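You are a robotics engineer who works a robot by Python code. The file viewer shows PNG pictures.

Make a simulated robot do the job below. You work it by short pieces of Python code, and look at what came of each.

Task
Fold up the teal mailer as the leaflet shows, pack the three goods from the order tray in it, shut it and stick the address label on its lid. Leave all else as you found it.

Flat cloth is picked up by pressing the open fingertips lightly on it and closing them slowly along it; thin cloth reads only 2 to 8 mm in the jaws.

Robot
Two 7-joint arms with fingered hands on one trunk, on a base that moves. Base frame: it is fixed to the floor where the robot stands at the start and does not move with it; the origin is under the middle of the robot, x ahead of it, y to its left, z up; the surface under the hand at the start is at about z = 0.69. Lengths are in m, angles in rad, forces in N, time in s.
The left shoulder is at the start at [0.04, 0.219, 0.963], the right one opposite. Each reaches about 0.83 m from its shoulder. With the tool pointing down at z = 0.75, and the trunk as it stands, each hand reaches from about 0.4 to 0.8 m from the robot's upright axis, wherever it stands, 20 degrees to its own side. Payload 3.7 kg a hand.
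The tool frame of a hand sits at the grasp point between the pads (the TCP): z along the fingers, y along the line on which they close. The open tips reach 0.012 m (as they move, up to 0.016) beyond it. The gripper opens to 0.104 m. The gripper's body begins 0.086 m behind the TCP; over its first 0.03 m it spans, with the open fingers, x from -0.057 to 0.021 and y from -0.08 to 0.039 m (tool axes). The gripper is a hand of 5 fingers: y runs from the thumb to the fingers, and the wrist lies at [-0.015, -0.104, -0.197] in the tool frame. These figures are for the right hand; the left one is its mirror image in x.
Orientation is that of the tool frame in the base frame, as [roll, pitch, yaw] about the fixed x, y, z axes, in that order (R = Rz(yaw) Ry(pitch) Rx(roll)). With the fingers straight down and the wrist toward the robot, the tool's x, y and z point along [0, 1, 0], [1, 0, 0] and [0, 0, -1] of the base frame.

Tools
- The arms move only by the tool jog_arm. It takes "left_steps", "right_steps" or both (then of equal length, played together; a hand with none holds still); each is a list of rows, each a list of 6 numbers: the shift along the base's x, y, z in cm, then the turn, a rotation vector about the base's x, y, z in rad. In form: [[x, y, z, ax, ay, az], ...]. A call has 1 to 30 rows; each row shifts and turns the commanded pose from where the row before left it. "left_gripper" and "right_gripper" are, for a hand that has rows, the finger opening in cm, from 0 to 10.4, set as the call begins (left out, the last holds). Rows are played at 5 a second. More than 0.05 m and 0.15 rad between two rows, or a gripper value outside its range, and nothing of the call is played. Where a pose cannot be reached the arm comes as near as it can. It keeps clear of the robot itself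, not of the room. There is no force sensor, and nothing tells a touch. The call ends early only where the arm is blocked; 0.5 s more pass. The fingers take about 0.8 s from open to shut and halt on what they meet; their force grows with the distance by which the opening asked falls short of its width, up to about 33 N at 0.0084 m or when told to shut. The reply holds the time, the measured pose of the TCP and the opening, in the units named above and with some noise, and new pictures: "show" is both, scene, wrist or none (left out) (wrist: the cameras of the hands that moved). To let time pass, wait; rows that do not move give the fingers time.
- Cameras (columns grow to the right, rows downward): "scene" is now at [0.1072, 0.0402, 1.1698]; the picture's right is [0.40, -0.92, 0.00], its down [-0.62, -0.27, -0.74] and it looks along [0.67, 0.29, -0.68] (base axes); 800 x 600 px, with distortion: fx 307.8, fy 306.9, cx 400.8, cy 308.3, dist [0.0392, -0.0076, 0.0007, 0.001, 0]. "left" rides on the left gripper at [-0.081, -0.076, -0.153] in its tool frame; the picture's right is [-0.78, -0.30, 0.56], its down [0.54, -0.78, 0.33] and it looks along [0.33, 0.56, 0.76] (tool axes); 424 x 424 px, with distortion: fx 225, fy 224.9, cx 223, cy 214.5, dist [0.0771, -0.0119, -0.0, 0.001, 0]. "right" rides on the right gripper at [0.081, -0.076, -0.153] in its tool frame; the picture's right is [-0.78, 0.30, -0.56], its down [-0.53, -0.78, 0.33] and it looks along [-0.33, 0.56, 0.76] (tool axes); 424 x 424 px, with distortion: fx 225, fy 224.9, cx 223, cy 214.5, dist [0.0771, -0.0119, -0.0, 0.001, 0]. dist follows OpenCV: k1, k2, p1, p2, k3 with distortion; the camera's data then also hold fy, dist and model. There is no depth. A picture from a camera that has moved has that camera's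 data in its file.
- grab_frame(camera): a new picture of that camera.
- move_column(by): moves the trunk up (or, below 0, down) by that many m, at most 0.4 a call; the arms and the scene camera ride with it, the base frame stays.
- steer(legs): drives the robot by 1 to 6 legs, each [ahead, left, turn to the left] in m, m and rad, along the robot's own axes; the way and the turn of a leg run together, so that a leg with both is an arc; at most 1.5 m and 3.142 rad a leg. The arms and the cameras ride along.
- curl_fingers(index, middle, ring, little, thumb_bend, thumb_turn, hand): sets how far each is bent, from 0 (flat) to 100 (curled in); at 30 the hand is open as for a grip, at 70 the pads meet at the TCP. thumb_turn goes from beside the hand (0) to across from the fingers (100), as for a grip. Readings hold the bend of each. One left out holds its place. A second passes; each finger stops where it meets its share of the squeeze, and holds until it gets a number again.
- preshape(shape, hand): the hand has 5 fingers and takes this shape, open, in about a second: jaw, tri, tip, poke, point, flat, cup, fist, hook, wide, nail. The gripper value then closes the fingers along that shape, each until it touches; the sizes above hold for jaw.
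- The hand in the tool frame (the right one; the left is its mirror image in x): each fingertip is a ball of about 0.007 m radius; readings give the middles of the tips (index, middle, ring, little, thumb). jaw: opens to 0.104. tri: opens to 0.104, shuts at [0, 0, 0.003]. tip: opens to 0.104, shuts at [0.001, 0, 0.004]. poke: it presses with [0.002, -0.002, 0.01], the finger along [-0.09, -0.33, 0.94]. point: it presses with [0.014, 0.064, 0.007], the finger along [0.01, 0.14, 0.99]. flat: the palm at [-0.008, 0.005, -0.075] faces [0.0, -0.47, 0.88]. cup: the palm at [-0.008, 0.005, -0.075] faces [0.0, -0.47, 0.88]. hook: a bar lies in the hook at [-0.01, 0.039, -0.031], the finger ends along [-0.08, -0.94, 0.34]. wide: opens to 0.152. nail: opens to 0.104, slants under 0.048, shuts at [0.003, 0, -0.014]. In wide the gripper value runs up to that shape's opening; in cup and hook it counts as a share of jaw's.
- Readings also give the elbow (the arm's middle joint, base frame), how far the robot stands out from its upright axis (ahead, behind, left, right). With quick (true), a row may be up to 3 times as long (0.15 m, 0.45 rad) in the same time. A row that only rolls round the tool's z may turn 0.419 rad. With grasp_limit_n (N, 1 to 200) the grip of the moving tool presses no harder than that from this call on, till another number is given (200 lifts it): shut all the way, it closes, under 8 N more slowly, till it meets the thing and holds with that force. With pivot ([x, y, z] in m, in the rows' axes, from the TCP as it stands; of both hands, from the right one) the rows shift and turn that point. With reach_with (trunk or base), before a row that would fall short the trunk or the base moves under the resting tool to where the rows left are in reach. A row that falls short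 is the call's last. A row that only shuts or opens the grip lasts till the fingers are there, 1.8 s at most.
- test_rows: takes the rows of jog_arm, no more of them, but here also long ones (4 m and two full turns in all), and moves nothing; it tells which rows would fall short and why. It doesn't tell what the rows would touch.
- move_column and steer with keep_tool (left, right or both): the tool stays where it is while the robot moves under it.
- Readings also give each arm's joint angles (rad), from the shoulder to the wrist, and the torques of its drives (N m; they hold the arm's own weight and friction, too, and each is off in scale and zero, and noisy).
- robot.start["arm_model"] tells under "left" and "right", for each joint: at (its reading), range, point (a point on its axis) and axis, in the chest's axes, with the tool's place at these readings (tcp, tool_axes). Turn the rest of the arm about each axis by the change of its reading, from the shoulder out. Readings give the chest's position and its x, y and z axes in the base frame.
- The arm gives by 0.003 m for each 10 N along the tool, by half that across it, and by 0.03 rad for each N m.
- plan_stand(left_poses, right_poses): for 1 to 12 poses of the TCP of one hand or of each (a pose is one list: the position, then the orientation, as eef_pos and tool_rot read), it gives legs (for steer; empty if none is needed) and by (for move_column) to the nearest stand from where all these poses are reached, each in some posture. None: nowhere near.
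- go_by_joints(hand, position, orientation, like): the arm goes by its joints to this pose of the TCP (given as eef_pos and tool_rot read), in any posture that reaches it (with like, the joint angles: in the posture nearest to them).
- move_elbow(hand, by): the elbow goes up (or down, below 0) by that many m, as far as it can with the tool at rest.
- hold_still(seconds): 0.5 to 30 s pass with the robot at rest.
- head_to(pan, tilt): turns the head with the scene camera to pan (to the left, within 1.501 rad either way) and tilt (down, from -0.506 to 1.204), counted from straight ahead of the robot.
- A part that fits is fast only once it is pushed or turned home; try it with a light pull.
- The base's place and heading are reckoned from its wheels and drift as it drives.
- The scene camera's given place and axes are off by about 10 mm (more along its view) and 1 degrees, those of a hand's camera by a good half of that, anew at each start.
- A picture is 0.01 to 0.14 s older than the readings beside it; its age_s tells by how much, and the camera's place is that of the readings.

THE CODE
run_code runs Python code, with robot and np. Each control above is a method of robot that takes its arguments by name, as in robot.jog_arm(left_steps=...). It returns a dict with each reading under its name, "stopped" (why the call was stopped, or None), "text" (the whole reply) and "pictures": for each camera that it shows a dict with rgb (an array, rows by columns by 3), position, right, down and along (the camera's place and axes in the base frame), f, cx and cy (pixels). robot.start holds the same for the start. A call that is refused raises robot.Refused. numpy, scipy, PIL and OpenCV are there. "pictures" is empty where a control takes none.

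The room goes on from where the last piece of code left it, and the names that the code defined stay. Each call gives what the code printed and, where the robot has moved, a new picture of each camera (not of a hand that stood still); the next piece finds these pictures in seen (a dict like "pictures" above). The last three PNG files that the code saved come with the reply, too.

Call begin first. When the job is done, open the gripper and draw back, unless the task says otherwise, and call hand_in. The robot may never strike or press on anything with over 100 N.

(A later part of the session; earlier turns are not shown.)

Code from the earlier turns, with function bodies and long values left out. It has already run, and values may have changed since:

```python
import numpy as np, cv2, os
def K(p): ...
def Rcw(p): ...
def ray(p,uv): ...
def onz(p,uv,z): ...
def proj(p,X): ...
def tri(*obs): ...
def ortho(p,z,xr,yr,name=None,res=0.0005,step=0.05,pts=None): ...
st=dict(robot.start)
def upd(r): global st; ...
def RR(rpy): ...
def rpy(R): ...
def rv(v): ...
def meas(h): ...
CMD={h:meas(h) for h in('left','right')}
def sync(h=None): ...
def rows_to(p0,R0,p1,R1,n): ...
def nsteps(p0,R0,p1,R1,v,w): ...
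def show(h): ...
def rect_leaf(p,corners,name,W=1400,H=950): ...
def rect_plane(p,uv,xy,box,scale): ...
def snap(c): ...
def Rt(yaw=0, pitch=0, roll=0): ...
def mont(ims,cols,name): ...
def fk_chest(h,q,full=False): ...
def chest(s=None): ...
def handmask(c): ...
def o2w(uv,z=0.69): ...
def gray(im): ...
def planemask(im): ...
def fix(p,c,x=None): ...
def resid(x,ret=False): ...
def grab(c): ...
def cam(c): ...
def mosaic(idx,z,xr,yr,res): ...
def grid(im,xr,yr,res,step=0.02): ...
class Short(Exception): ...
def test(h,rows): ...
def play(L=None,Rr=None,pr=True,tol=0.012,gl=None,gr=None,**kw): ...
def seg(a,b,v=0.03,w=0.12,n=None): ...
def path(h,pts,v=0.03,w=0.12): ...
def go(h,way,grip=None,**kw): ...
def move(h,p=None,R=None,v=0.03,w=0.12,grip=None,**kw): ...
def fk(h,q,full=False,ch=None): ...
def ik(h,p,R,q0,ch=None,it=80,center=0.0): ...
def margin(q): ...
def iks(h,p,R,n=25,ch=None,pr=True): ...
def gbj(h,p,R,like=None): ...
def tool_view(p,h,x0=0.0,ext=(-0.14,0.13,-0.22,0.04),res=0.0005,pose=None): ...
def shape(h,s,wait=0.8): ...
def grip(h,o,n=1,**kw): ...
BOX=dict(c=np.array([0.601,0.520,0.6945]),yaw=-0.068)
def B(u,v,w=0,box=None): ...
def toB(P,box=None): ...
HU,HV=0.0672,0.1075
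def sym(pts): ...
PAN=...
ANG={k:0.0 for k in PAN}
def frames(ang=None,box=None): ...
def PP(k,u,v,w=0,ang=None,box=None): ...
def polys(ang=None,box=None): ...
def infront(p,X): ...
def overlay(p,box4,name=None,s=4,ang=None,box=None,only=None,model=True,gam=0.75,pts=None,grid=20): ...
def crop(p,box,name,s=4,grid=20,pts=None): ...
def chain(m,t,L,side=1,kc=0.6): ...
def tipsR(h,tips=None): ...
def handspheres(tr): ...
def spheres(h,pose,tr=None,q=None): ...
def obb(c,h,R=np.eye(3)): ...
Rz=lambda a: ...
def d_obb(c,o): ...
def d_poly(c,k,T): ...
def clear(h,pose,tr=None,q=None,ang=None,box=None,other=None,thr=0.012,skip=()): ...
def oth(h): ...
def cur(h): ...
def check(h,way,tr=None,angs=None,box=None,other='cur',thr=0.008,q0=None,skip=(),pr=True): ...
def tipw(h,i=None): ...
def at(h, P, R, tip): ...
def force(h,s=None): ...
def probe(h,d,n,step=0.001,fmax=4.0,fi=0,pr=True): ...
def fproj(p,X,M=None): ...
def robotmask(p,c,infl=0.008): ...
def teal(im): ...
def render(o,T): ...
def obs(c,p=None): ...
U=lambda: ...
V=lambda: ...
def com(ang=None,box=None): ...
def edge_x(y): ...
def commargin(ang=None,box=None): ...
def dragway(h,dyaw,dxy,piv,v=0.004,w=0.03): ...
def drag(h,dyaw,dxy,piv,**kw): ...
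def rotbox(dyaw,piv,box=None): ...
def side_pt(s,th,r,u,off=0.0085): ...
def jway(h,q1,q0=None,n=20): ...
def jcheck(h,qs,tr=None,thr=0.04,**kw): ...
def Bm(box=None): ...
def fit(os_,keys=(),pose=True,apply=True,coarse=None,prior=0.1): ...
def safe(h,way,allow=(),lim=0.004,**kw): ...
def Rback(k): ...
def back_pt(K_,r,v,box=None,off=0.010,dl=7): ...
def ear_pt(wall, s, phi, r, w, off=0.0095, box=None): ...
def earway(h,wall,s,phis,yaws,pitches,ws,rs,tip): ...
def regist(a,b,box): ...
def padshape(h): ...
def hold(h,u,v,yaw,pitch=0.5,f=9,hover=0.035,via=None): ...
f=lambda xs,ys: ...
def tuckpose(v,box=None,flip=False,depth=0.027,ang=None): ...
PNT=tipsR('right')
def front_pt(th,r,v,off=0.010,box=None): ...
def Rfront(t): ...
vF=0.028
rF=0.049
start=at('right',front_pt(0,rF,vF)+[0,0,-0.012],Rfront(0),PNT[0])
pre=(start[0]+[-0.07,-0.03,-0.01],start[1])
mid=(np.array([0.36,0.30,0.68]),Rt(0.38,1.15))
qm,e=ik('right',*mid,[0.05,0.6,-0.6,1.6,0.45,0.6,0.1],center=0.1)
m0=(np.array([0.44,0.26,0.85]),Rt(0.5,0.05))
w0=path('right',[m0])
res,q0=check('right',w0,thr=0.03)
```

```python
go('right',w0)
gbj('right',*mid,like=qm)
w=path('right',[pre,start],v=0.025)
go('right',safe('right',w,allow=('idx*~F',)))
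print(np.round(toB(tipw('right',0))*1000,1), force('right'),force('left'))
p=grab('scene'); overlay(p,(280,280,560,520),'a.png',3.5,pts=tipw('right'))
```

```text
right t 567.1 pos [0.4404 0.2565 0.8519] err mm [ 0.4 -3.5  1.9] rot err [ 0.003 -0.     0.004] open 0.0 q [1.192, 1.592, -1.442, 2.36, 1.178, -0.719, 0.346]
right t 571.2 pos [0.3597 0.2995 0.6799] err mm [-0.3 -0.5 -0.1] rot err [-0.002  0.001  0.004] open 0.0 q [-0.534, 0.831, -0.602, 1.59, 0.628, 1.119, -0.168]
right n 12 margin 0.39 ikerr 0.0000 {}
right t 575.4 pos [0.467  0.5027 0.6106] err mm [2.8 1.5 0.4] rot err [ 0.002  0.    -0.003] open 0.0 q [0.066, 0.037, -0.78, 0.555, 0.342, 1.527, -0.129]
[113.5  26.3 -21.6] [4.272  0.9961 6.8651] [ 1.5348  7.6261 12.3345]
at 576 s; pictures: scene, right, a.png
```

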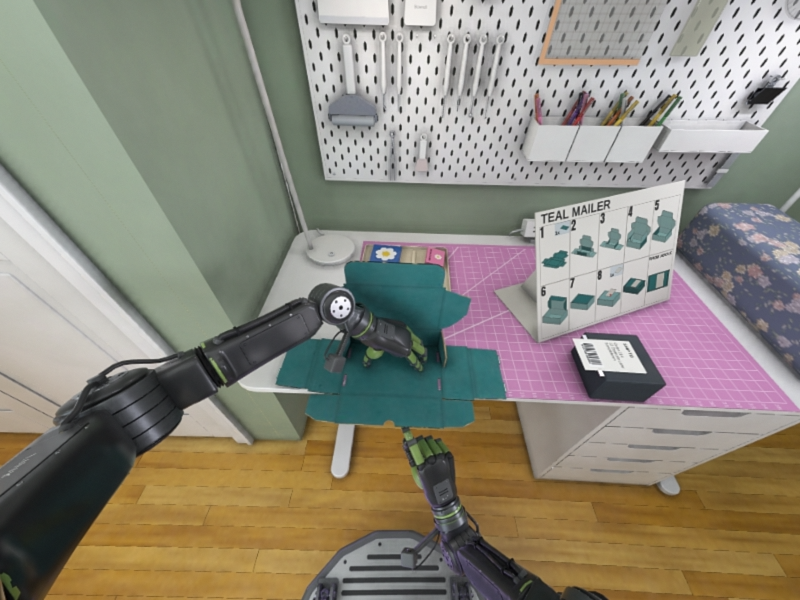

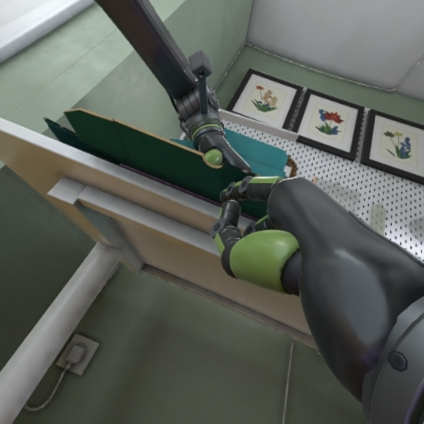

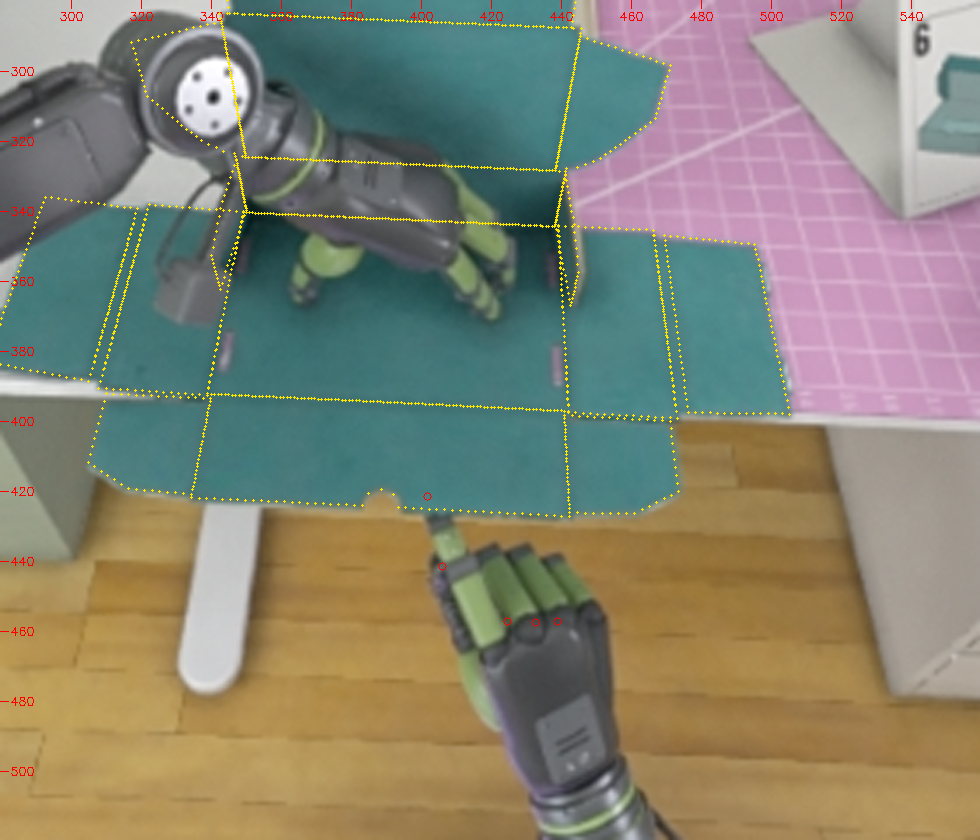

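```python
move('left',CMD['left'][0]+[0,0,-0.0015],pr=False); print(force('left'))
def fway(ths,r=rF): return [at('right',front_pt(t,r,vF),Rfront(t),PNT[0]) for t in ths]
for ths in([-6,0,6,12,18,24,30],[36,42,48,54,60]):
    go('right',fway(ths),pr=False); print(ths[-1],np.round(toB(tipw('right',0))*1000,1),np.round(toB(front_pt(ths[-1],rF,vF))*1000,1),st['right_fingertips'][0],force('right'),force('left'))
p=grab('scene'); overlay(p,(280,280,560,520),'a.png',3.5,ang={'F':60},pts=tipw('right'))
```

```text
[1.1776 7.0483 9.7971]
30 [111.9  27.9   8.1] [114.6  28.   15.8] [0.0124, 0.0578, 0.0027] [ 2.234  -1.0511 13.6549] [1.3177 8.0748 8.3655]
60 [105.   28.4  45.5] [100.4  28.   37.4] [0.0153, 0.0702, -0.0042] [ 4.824  -0.0358 10.1672] [0.0062 7.0992 9.4027]
at 583 s; pictures: scene, right, a.png
```

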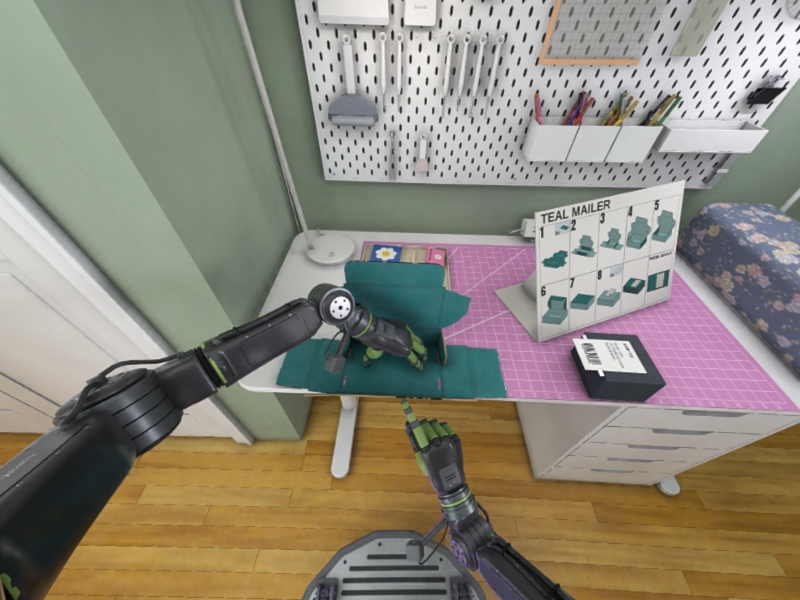

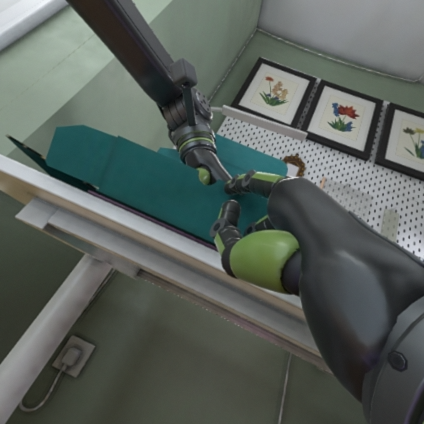

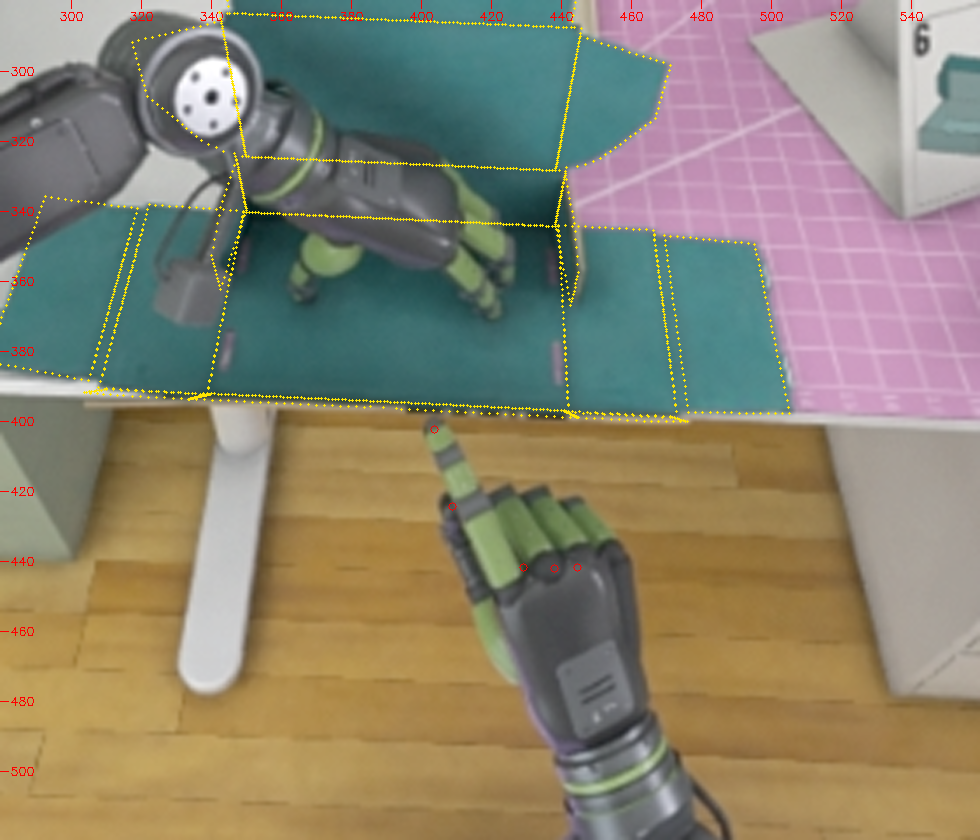

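```python
def wallpolar(P,off=0.010):
    b=toB(P); x,z=b[0]-HU,b[2]; rho=np.hypot(x,z); r=np.sqrt(max(rho**2-off**2,1e-8)); return np.degrees(np.arctan2(z,x)+np.arctan2(off,r)),r
rc=0.042
for t in(66,76,86,96,106,114):
    go('right',seg(CMD['right'],fway([t],rc)[0],v=0.005,w=0.03),pr=False)
    th,r=wallpolar(tipw('right',0)); print(t,'rc %.3f'%rc,'th %.1f r %.4f'%(th,r),st['right_fingertips'][0],np.round(force('right'),1),np.round(force('left'),1),np.round(toB(tipw('left',0))*1000,1))
    rc=float(np.clip(rc+0.6*(0.050-r),0.036,0.052))
p=grab('scene'); overlay(p,(280,280,560,520),'a.png',3.5,ang={'F':th},pts=tipw('right'))
```

```text
66 rc 0.042 th 64.6 r 0.0478 [0.0136, 0.0656, -0.0002] [ 5.6 -0.2  7.6] [-0.8  7.8 10.8] [ 4.3 58.6  9.1]
76 rc 0.043 th 72.1 r 0.0450 [0.0142, 0.0623, 0.0002] [ 5.7 -0.6  7.4] [-1.1  7.8 11.2] [ 4.3 58.   9.4]
86 rc 0.046 th 83.2 r 0.0441 [0.0137, 0.0606, 0.0014] [ 2.8 -3.   9.7] [-1.9  8.5 11.1] [ 4.1 58.5  9.2]
96 rc 0.050 th 93.3 r 0.0526 [0.0138, 0.0643, -0.0005] [ 2.4 -1.8  9.7] [-1.5  8.2 10.7] [ 4.1 58.5  9.4]
106 rc 0.048 th 103.7 r 0.0517 [0.0146, 0.065, -0.0002] [ 3.9 -1.   8. ] [-1.7  7.8 10.7] [ 3.9 58.7  9.5]
114 rc 0.047 th 110.4 r 0.0501 [0.0141, 0.063, 0.0] [ 1.5 -1.7  7.3] [-0.8  7.8 10.9] [ 4.4 58.7  9. ]
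at 592 s; pictures: scene, right, a.png
```

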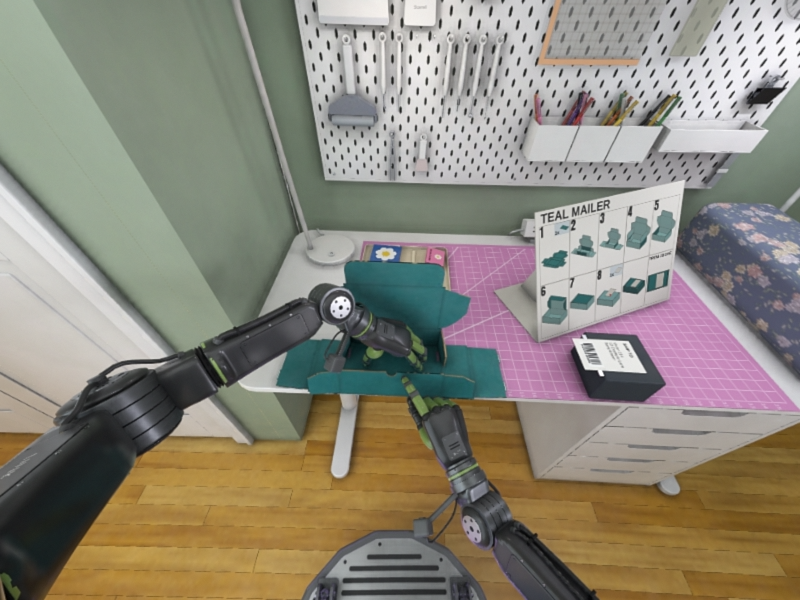

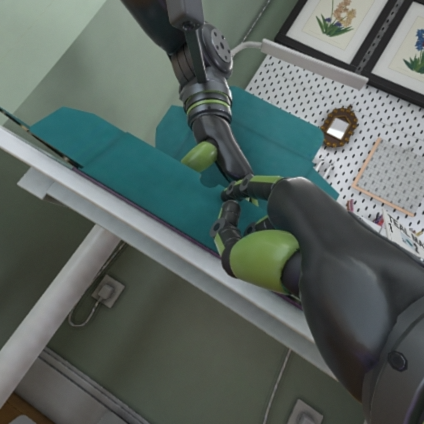

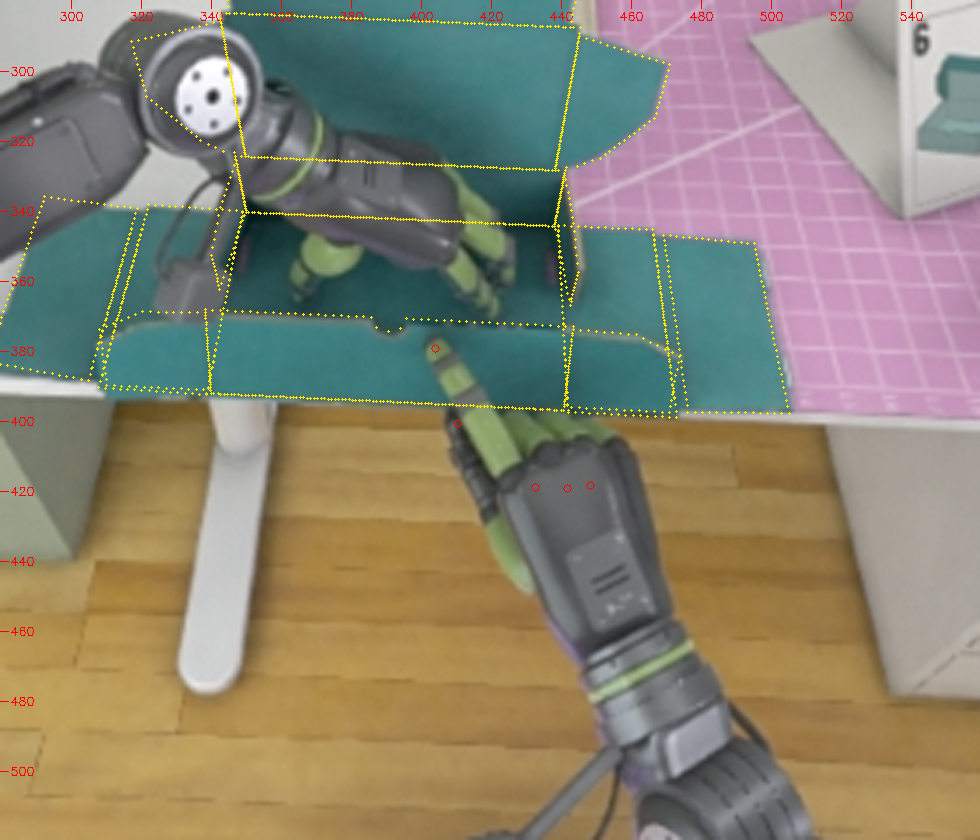

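```python
for t in(122,128,130):
    go('right',seg(CMD['right'],fway([t],rc)[0],v=0.005,w=0.03),pr=False)
    th,r=wallpolar(tipw('right',0)); print(t,'rc %.3f'%rc,'th %.1f r %.4f'%(th,r),st['right_fingertips'][0],np.round(force('right'),1),np.round(force('left'),1))
    rc=float(np.clip(rc+0.6*(0.050-r),0.036,0.052))
    if th>125: break
p=grab('scene'); overlay(p,(280,280,560,520),'a.png',3.5,ang={'F':th},pts=tipw('right'))
go('right',fway([120,110,100,90,80,70,60],0.048),pr=False)
move('right',CMD['right'][0]+[-0.03,-0.02,0],v=0.015)
ANG['F']=89
os_=[obs(c) for c in('scene','left','right')]; fit(os_,['F'],coarse=False)
overlay(os_[0]['p'],(280,280,560,520),'b.png',3.5); overlay(os_[1]['p'],(0,0,424,424),'c.png',2.2)
```

```text
122 rc 0.047 th 121.2 r 0.0468 [0.0141, 0.063, 0.0] [ 3.3 -1.6  5.2] [-1.4  7.4 10.2]
128 rc 0.049 th 127.7 r 0.0450 [0.0141, 0.061, 0.0002] [ 1.5 -3.   7.3] [-1.2  8.1 11.3]
right t 599.9 pos [0.4472 0.4774 0.6712] err mm [ 1.3 -0.3  1.6] rot err [ 0.001  0.002 -0.002] open 0.0001 q [-0.192, 0.307, -0.737, 1.278, 0.403, 1.117, -0.253]
fit 10842->10096 c [0.5857 0.5348 0.695 ] yaw 3.046 {'F': 87.0}
at 601 s; pictures: scene, right, a.png, b.png, c.png
```

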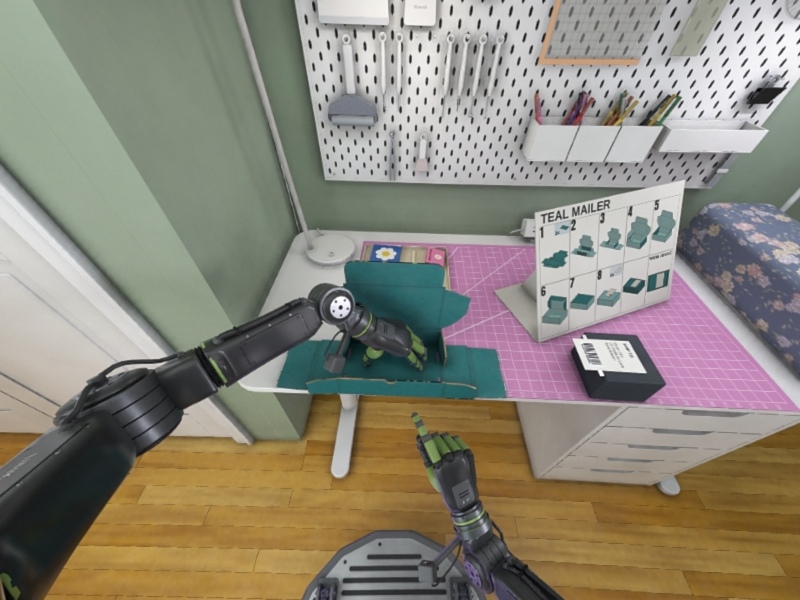

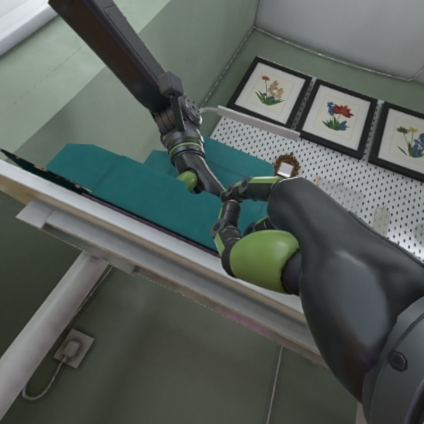

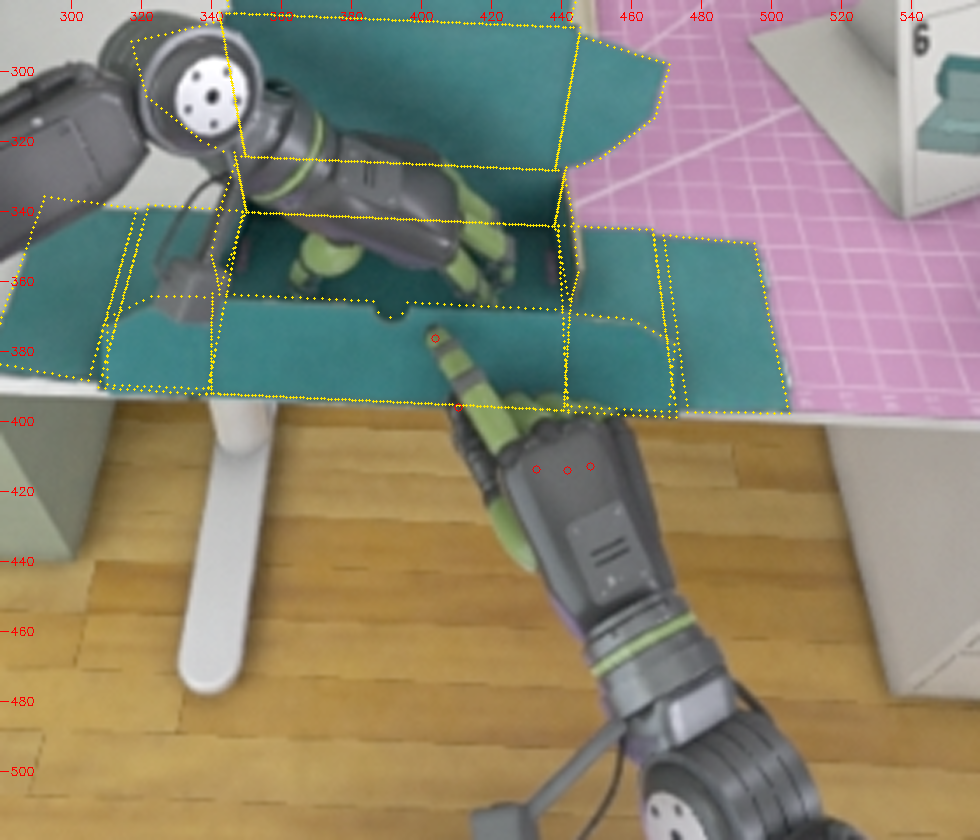

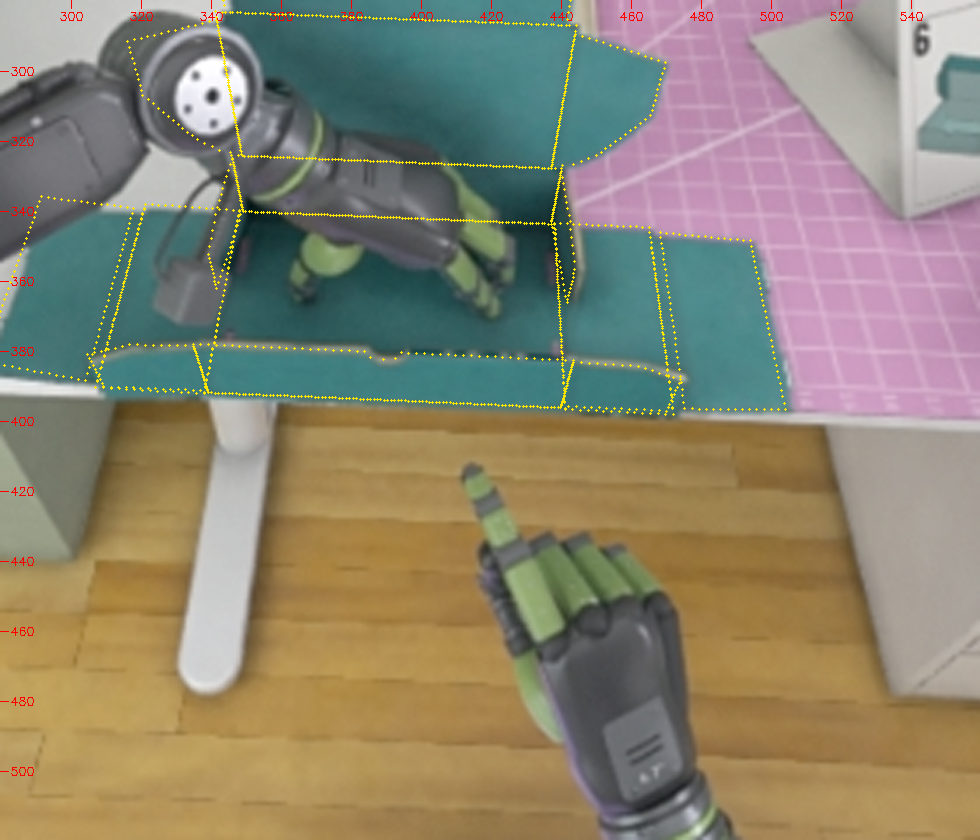

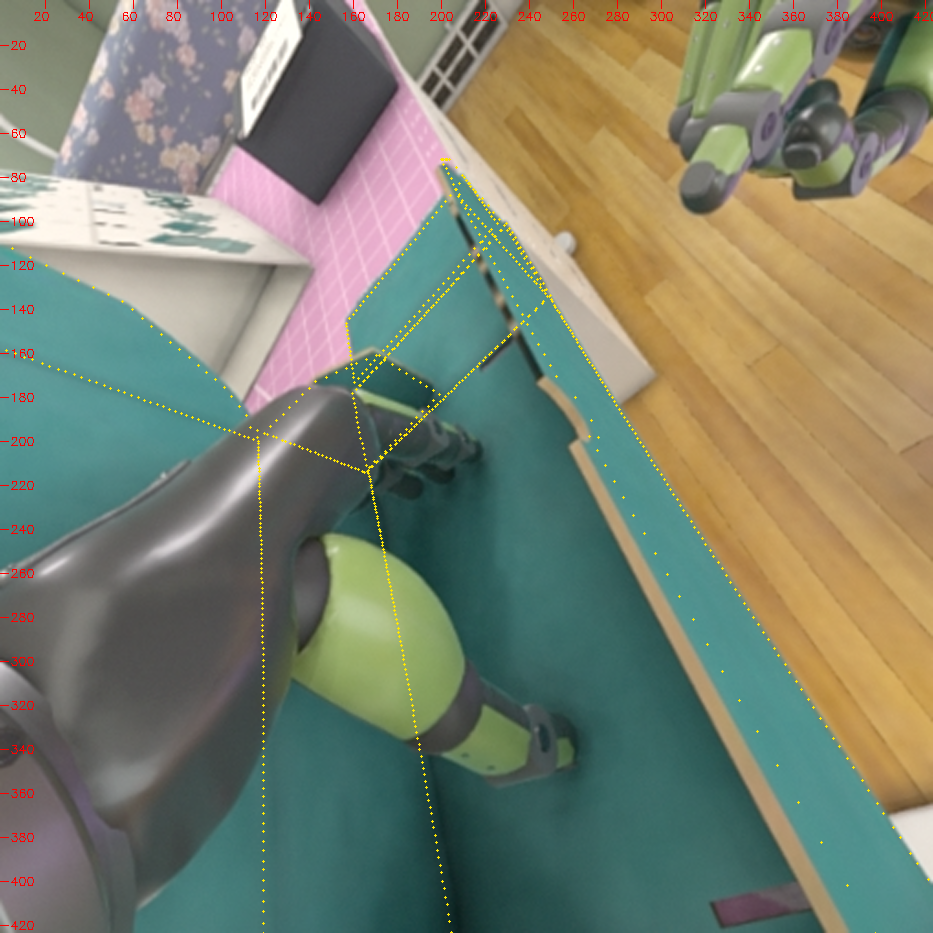

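```python
BOX.update(c=np.array([0.5845,0.5332,0.695]),yaw=3.042); ANG['F']=89
phis=np.arange(-14,121,6.); f=np.clip(phis/120,0,1)
for y0,y1,p0,p1,w0,w1 in[(0.38,0.9,1.15,0.95,0.036,0.04),(0.38,1.15,1.1,0.9,0.036,0.04),(0.38,0.7,1.1,0.8,0.036,0.04)]:
    way=earway('right',1,1,phis,y0+(y1-y0)*f,p0+(p1-p0)*f,w0+(w1-w0)*f,[0.045]*len(phis),PNT[0])
    app=path('right',[(way[0][0]+[-0.015,0,0],way[0][1]),way[0]],v=0.02)
    res,q=check('right',app+way,PNT,[{}]*len(app)+[{'eFL':max(p,0)} for p in phis],thr=0.012); print(np.round(q,2))
print({k:round(d*1000) for k,d in clear('left',meas('left'),None,st['left_joint angles'],{'eFL':120},thr=0.02,skip=('base','desk')).items()})
```

```text
right n 30 margin 0.76 ikerr 0.0000 {'thb~SL': (-12, 27), 'thb~TL': (-11, 27), 'thb~IL': (-9, 25), 'ring~IL': (-8, 19), 'ringT~IL': (-8, 19), 'mid~IL': (-8, 20), 'midT~IL': (-7, 20), 'thb~desk': (-5, 27), 'lit~IL': (-5, 19), 'litT~IL': (-4, 19), 'ring~desk': (-4, 20), 'ringT~desk': (-4, 20), 'mid~TL': (-3, 25), 'thbT~SL': (-3, 19), 'midT~TL': (-3, 25), 'mid~desk': (-3, 21), 'midT~desk': (-2, 21), 'idxT~eFL': (-2, 11), 'mid~SL': (-2, 27), 'lit~desk': (-1, 19), 'midT~SL': (-1, 27), 'litT~desk': (-1, 19), 'thbT~TL': (0, 19), 'ring~TL': (0, 29), 'ringT~TL': (1, 29), 'thbT~desk': (3, 21), 'ring~SL': (3, 29), 'ringT~SL': (4, 29), 'idxT~OTHER': (5, 29), 'thbT~IL': (5, 19), 'palm~desk': (8, 27), 'idx~eFL': (8, 29), 'lit~TL': (9, 29), 'litT~TL': (10, 29), 'palm~IL': (10, 29)}
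[ 0.37  0.79 -1.11  1.37  0.3   0.68  0.44]
right n 30 margin 0.76 ikerr 0.0000 {'wrist~desk': (-15, 29), 'thb~IL': (-11, 23), 'thb~TL': (-7, 27), 'ring~IL': (-6, 18), 'thb~desk': (-6, 23), 'ringT~IL': (-6, 18), 'flange~desk': (-6, 28), 'mid~IL': (-5, 19), 'thb~SL': (-5, 29), 'midT~IL': (-5, 19), 'lit~IL': (-3, 17), 'ring~desk': (-2, 18), 'litT~IL': (-2, 17), 'ringT~desk': (-2, 18), 'idxT~eFL': (-2, 11), 'mid~desk': (-1, 19), 'thbT~SL': (-1, 19), 'thbT~TL': (0, 19), 'midT~desk': (0, 19), 'thbT~IL': (1, 19), 'mid~TL': (2, 26), 'lit~desk': (2, 17), 'midT~TL': (2, 26), 'litT~desk': (2, 17), 'mid~SL': (3, 28), 'midT~SL': (4, 28), 'ring~TL': (4, 29), 'thbT~desk': (5, 20), 'idxT~OTHER': (5, 29), 'ringT~TL': (5, 29), 'palm~desk': (7, 23), 'wrist~label': (7, 29), 'ring~SL': (7, 29), 'ringT~SL': (8, 29), 'idx~eFL': (9, 10), 'wrist~printer': (10, 29), 'lit~TL': (12, 29)}
[ 0.6   0.76 -1.28  1.17  0.06  0.89  0.75]
right n 30 margin 0.76 ikerr 0.0000 {'idxT~eFL': (-2, 11), 'ring~IL': (2, 21), 'thb~SL': (2, 20), 'ringT~IL': (2, 21), 'mid~IL': (2, 22), 'midT~IL': (3, 22), 'thbT~SL': (3, 20), 'idxT~OTHER': (5, 29), 'mid~TL': (5, 24), 'lit~IL': (5, 20), 'midT~TL': (5, 24), 'litT~IL': (6, 20), 'thb~TL': (6, 20), 'idx~eFL': (6, 29), 'ring~desk': (6, 21), 'ringT~desk': (7, 21), 'mid~SL': (7, 25), 'thbT~TL': (8, 20), 'mid~desk': (8, 22), 'midT~SL': (8, 25), 'thb~IL': (8, 24), 'midT~desk': (8, 22), 'thb~desk': (9, 22), 'lit~desk': (10, 20), 'thbT~eFL': (10, 29), 'thbT~desk': (10, 22), 'litT~desk': (10, 20), 'thbT~F': (11, 29), 'ring~TL': (11, 27), 'thbT~IL': (11, 19), 'ringT~TL': (12, 27)}
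[ 0.17  0.83 -0.91  1.68  0.62  0.29  0.06]
{'lit~K': 17, 'litT~K': 16, 'wrist~lid': 10, 'palm~lid': 14, 'lit~lid': 19, 'wrist~tuck': 9, 'idx~eFL': 6, 'idxT~eFL': 7, 'mid~eFL': 14, 'midT~eFL': 18, 'wrist~dR': 12}
at 601 s; pictures: none, as the robot has not moved
```

```python
print(PAN['eFL'][3])
f2=np.clip(phis/70,0,1)
way=earway('right',1,1,phis,0.38+0.37*f,0.98-0.24*f2,[0.043]*len(phis),[0.043]*len(phis),PNT[0])
app=path('right',[(way[0][0]+[-0.015,0,0],way[0][1]),way[0]],v=0.02)
res,q=check('right',app+way,PNT,[{}]*len(app)+[{'eFL':max(p,0)} for p in phis],thr=0.012); print(np.round(q,2))
if min(d for k,(d,i) in res.items() if 'idx' not in k)>0.003:
    go('right',app); go('right',way[:13]); print(phis[12],np.round(toB(tipw('right',0))*1000,1),st['right_fingertips'][0])
    p=grab('scene'); overlay(p,(340,300,540,460),'a.png',5,ang={'eFL':phis[12]},pts=tipw('right'))
```

```text
[(0.07, 0.105), (0.1275, 0.105), (0.126, 0.141), (0.112, 0.167), (0.07, 0.167)]
right n 30 margin 0.71 ikerr 0.0000 {'idxT~eFL': (-2, 11), 'idx~eFL': (6, 29), 'idxT~OTHER': (6, 29)}
[ 0.3   0.91 -1.05  1.72  0.72  0.25  0.05]
Traceback (most recent call last):
  File "code97", line 6, in <module>
    if min(d for k,(d,i) in res.items() if 'idx' not in k)>0.003:
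       ~~~^^^^^^^^^^^^^^^^^^^^^^^^^^^^^^^^^^^^^^^^^^^^^^^^
ValueError: min() iterable argument is empty
at 601 s; pictures: none, as the robot has not moved
```

```python
go('right',app); go('right',way[:13]); print(phis[12],np.round(toB(tipw('right',0))*1000,1),st['right_fingertips'][0])
p=grab('scene'); overlay(p,(340,300,540,460),'a.png',5,ang={'eFL':phis[12]},pts=tipw('right'))
```

```text
right t 604.7 pos [0.4598 0.3737 0.6843] err mm [ 1.4  1.1 -1. ] rot err [ 0.002 -0.001 -0.007] open 0.0001 q [-0.37, 0.637, -0.515, 1.758, 0.67, 0.534, -0.29]
right t 608.1 pos [0.5032 0.3629 0.6936] err mm [-3.7 -3.6  0.3] rot err [ 0.013 -0.013 -0.009] open 0.0961 q [-0.126, 0.838, -0.625, 1.794, 0.709, 0.257, -0.098]
58.0 [ 36.9 141.6  41.7] [0.0124, 0.061, 0.001]
at 608 s; pictures: scene, right, a.png
```

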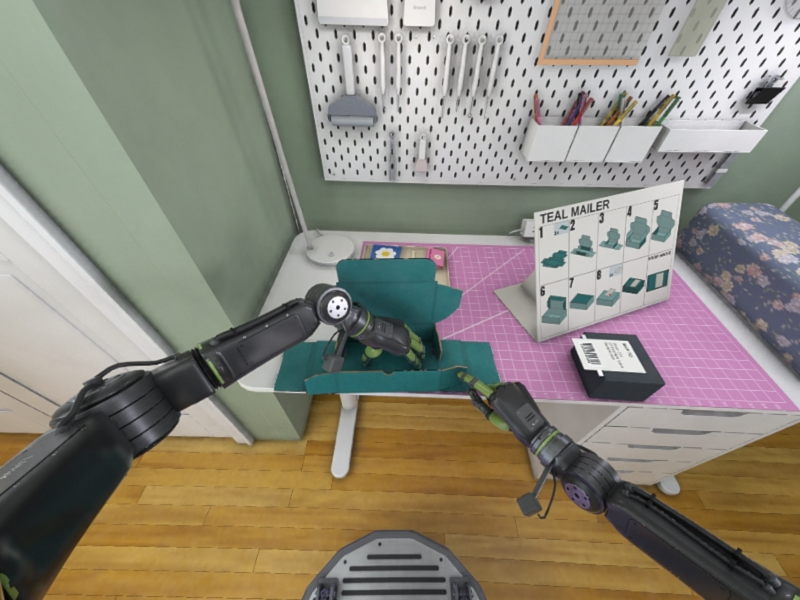

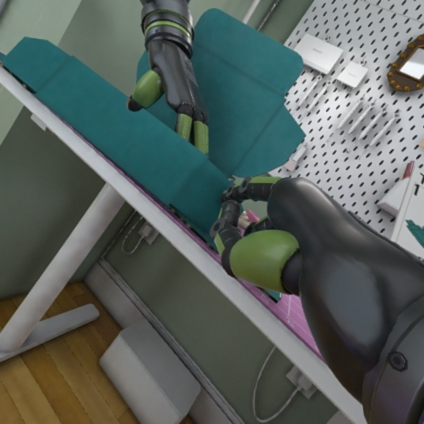

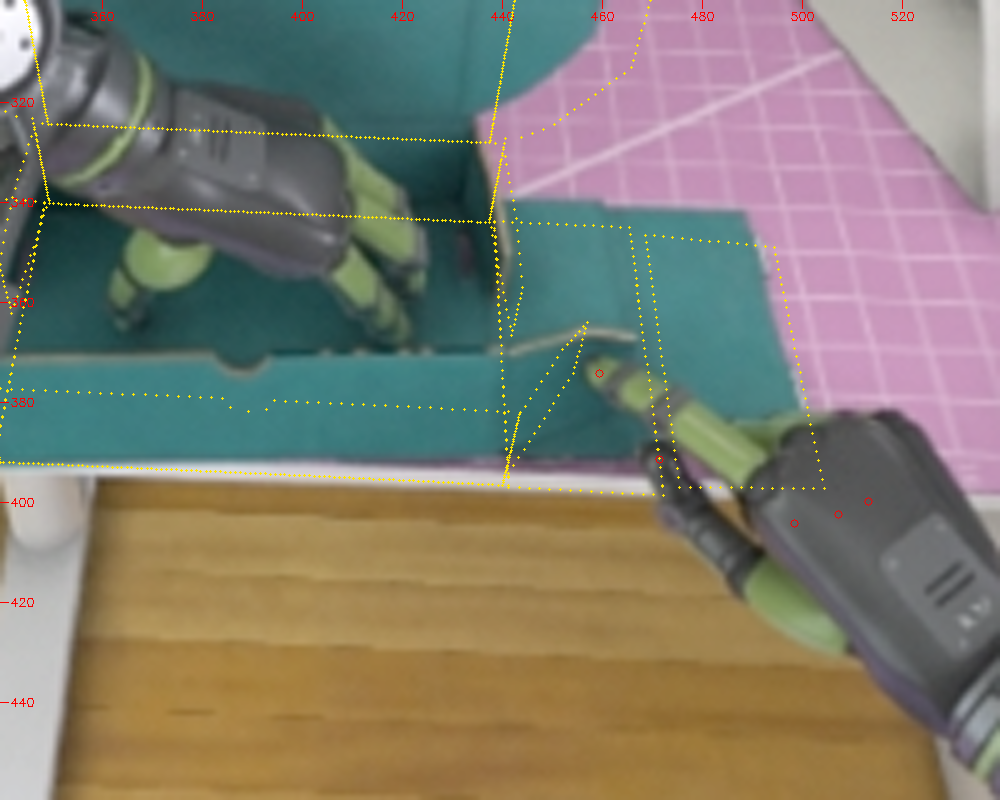

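```python
print(force('left'),np.round(toB(tipw('left'))*1000,1))
go('right',way[:12][::-1]); move('right',CMD['right'][0]+[-0.015,0,0])
BOX['yaw']+=0.08
os_=[obs(c) for c in('scene','left','right')]; fit(os_[:1],['F','eFL','K'],coarse=True)
overlay(os_[0]['p'],(260,240,540,440),'a.png',3.8); overlay(os_[1]['p'],(0,0,424,424),'b.png',2.2); overlay(os_[2]['p'],(0,0,424,424),'c.png',2.2)
print(force('left'))
```

```text
[-5.4099  4.0968  7.8867] [[  1.7  57.4  10.9]
 [-16.7  55.5  10.9]
 [-31.   58.4  16.9]
 [-43.9  54.8  37. ]
 [  0.4 -56.1   8.1]]
right t 613.3 pos [0.458  0.3727 0.6841] err mm [-0.4  0.1 -1.2] rot err [ 0.001 -0.003 -0.007] open 0.0001 q [-0.372, 0.646, -0.52, 1.763, 0.686, 0.539, -0.304]
right t 614.7 pos [0.4439 0.3717 0.6833] err mm [ 0.5 -0.9 -2. ] rot err [0.002 0.    0.   ] open 0.0001 q [-0.417, 0.654, -0.515, 1.782, 0.679, 0.564, -0.312]
fit 4170->2973 c [0.5908 0.5408 0.695 ] yaw 3.122 {'F': 89.0, 'eFL': 0.4, 'K': 92.1}
[-2.2683  8.767  11.3881]
at 616 s; pictures: scene, right, a.png, b.png, c.png
```

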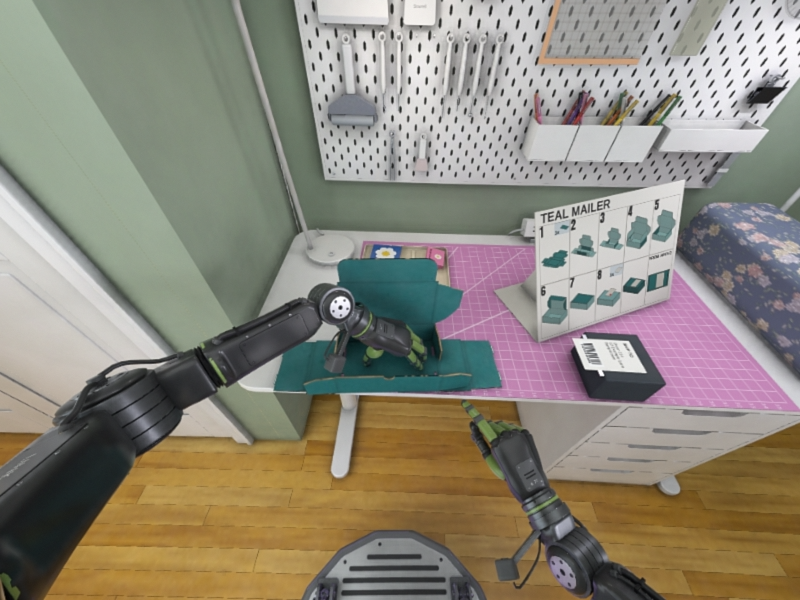

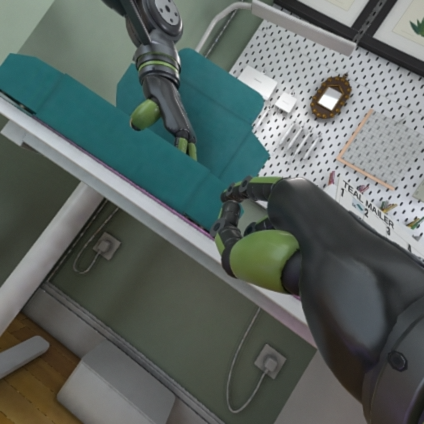

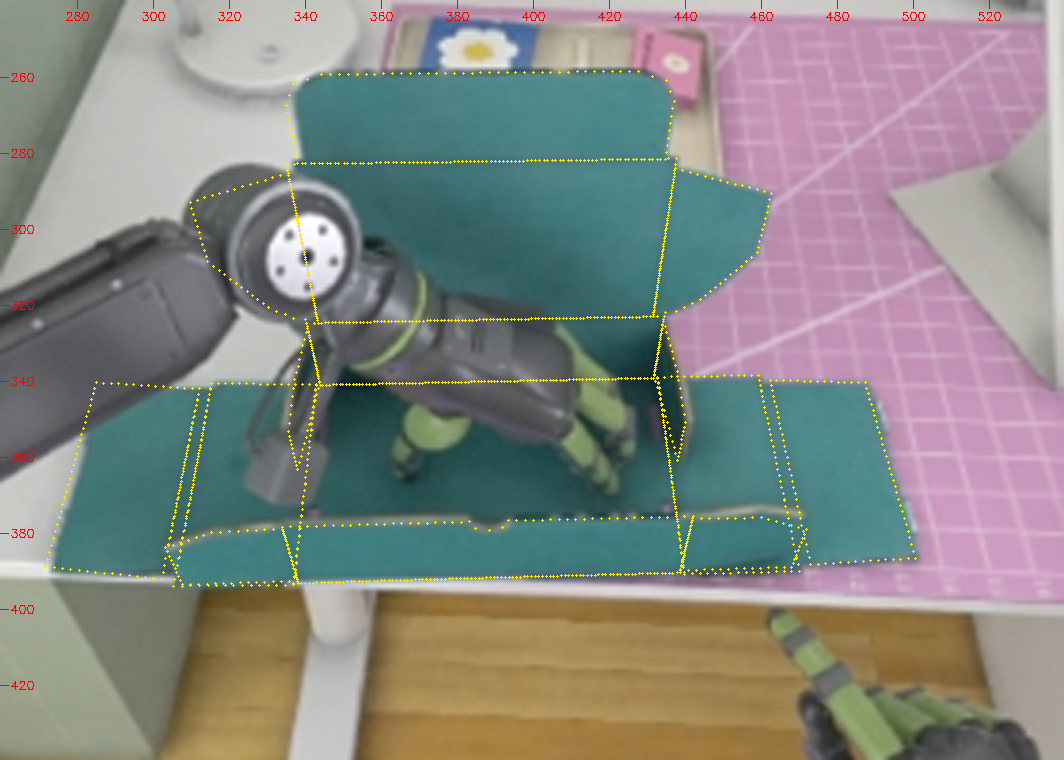

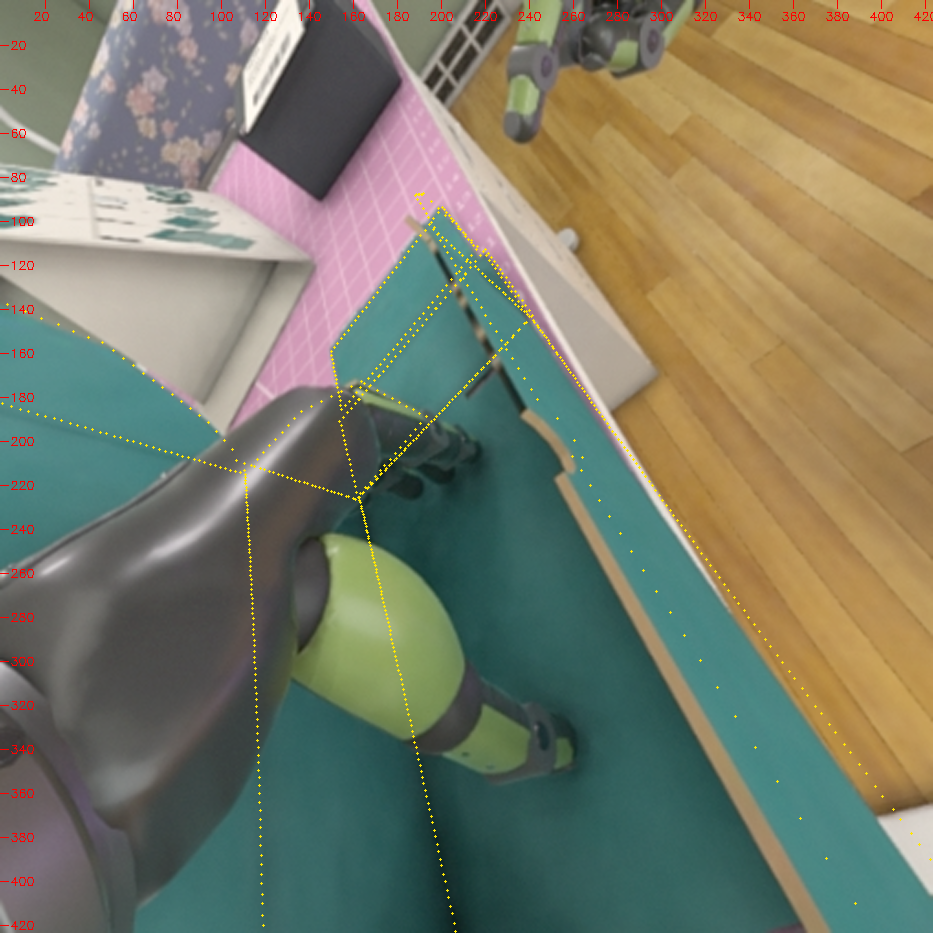

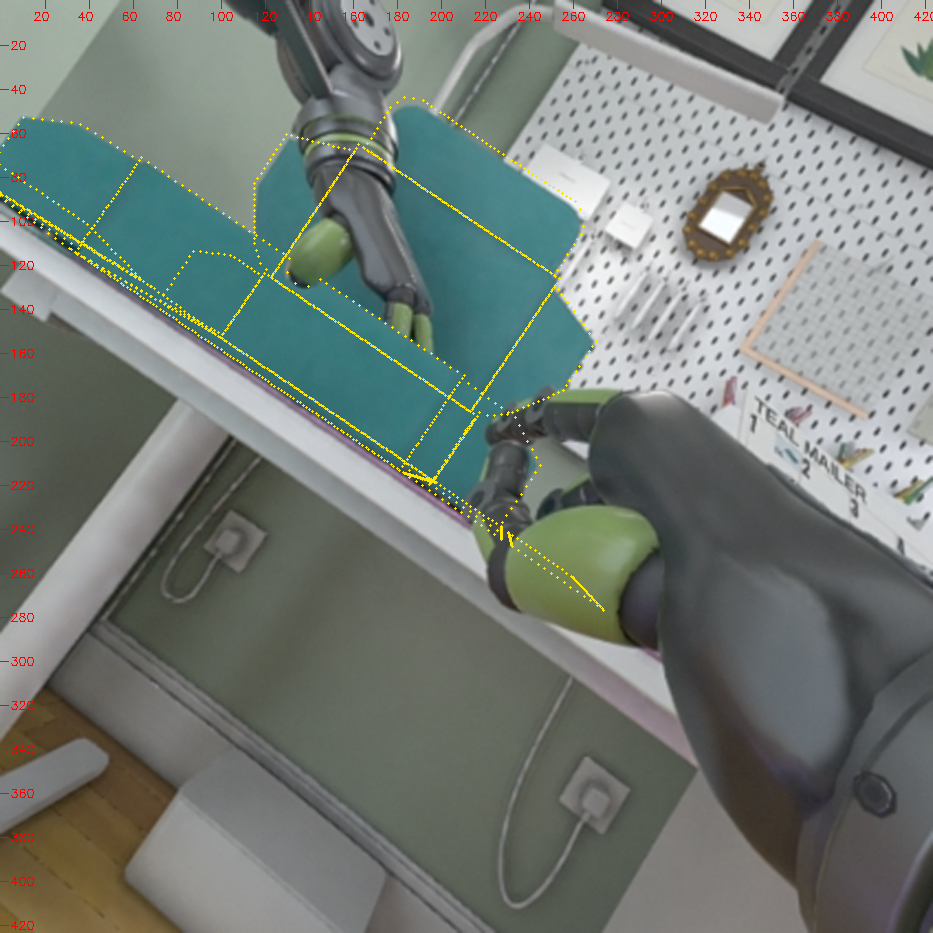

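```python
shape('right','poke'); POK=tipsR('right'); print(POK,st['right_bend'])
ANG.update(eFL=2,F=90)
phis=np.arange(-14,123,6.); f=np.clip(phis/120,0,1); f3=np.clip((phis-35)/50,0,1)
for p0,p1,y1 in((0.85,0.8,0.75),(0.8,0.75,0.9),(0.9,0.85,0.9)):
    way=earway('right',1,1,phis,0.3+(y1-0.3)*f,p0+(p1-p0)*f,0.013+0.017*f3,[0.050]*len(phis),POK[0])
    app=path('right',[(way[0][0]+[-0.015,0,0],way[0][1]),way[0]],v=0.02)
    res,q=check('right',app+way,POK,[{}]*len(app)+[{'eFL':max(p,0)} for p in phis],thr=0.012); print(np.round(q,2))
print({k:round(d*1000) for k,d in clear('left',meas('left'),None,st['left_joint angles'],{'eFL':120},thr=0.02,skip=('base','desk')).items()})
```

```text
[[ 0.0028 -0.0024  0.0025]
 [-0.0086 -0.0041 -0.0469]
 [-0.0256 -0.0069 -0.0552]
 [-0.0369 -0.009  -0.0617]
 [ 0.0057 -0.0039 -0.0403]] [71.0, 93.0, 95.0, 96.0, 100.0, 100.0]
right n 27 margin 0.56 ikerr 0.0000 {'idxT~OTHER': (-9, 26), 'idx~OTHER': (-5, 26), 'idxT~eFL': (-1, 9), 'mid~OTHER': (1, 26), 'idx~eFL': (2, 26), 'mid~eFL': (4, 7), 'idxT~SL': (5, 8), 'thb~eFL': (7, 26), 'thbT~eFL': (7, 26), 'idxT~desk': (9, 6), 'idxT~eKL': (11, 22), 'thb~F': (11, 26)}
[ 0.42  0.78 -1.07  1.68  0.9   0.17 -0.12]
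right n 27 margin 0.53 ikerr 0.0000 {'idxT~OTHER': (-9, 26), 'idx~OTHER': (-5, 26), 'mid~OTHER': (-2, 26), 'idxT~eFL': (-1, 9), 'mid~eFL': (3, 7), 'idx~eFL': (3, 26), 'idxT~SL': (5, 8), 'idxT~desk': (9, 6), 'idxT~eKL': (11, 22), 'thbT~eFL': (11, 26), 'thb~eFL': (12, 26), 'midT~OTHER': (12, 26)}
[ 0.77  0.85 -1.47  1.62  0.79  0.29  0.18]
right n 27 margin 0.60 ikerr 0.0000 {'idxT~OTHER': (-9, 26), 'idx~OTHER': (-4, 26), 'idxT~eFL': (-1, 9), 'mid~OTHER': (2, 26), 'idx~eFL': (3, 26), 'idxT~SL': (5, 8), 'mid~eFL': (5, 7), 'idxT~desk': (9, 6), 'idxT~eKL': (11, 22), 'thb~SL': (12, 13)}
[ 0.63  0.82 -1.33  1.56  0.59  0.39  0.3 ]
{'wrist~lid': 11, 'wrist~tuck': 10, 'idx~eFL': -3, 'idxT~eFL': -3, 'mid~eFL': 2, 'midT~eFL': 5, 'ring~eFL': 19, 'wrist~dR': 13}
at 620 s; pictures: scene
```

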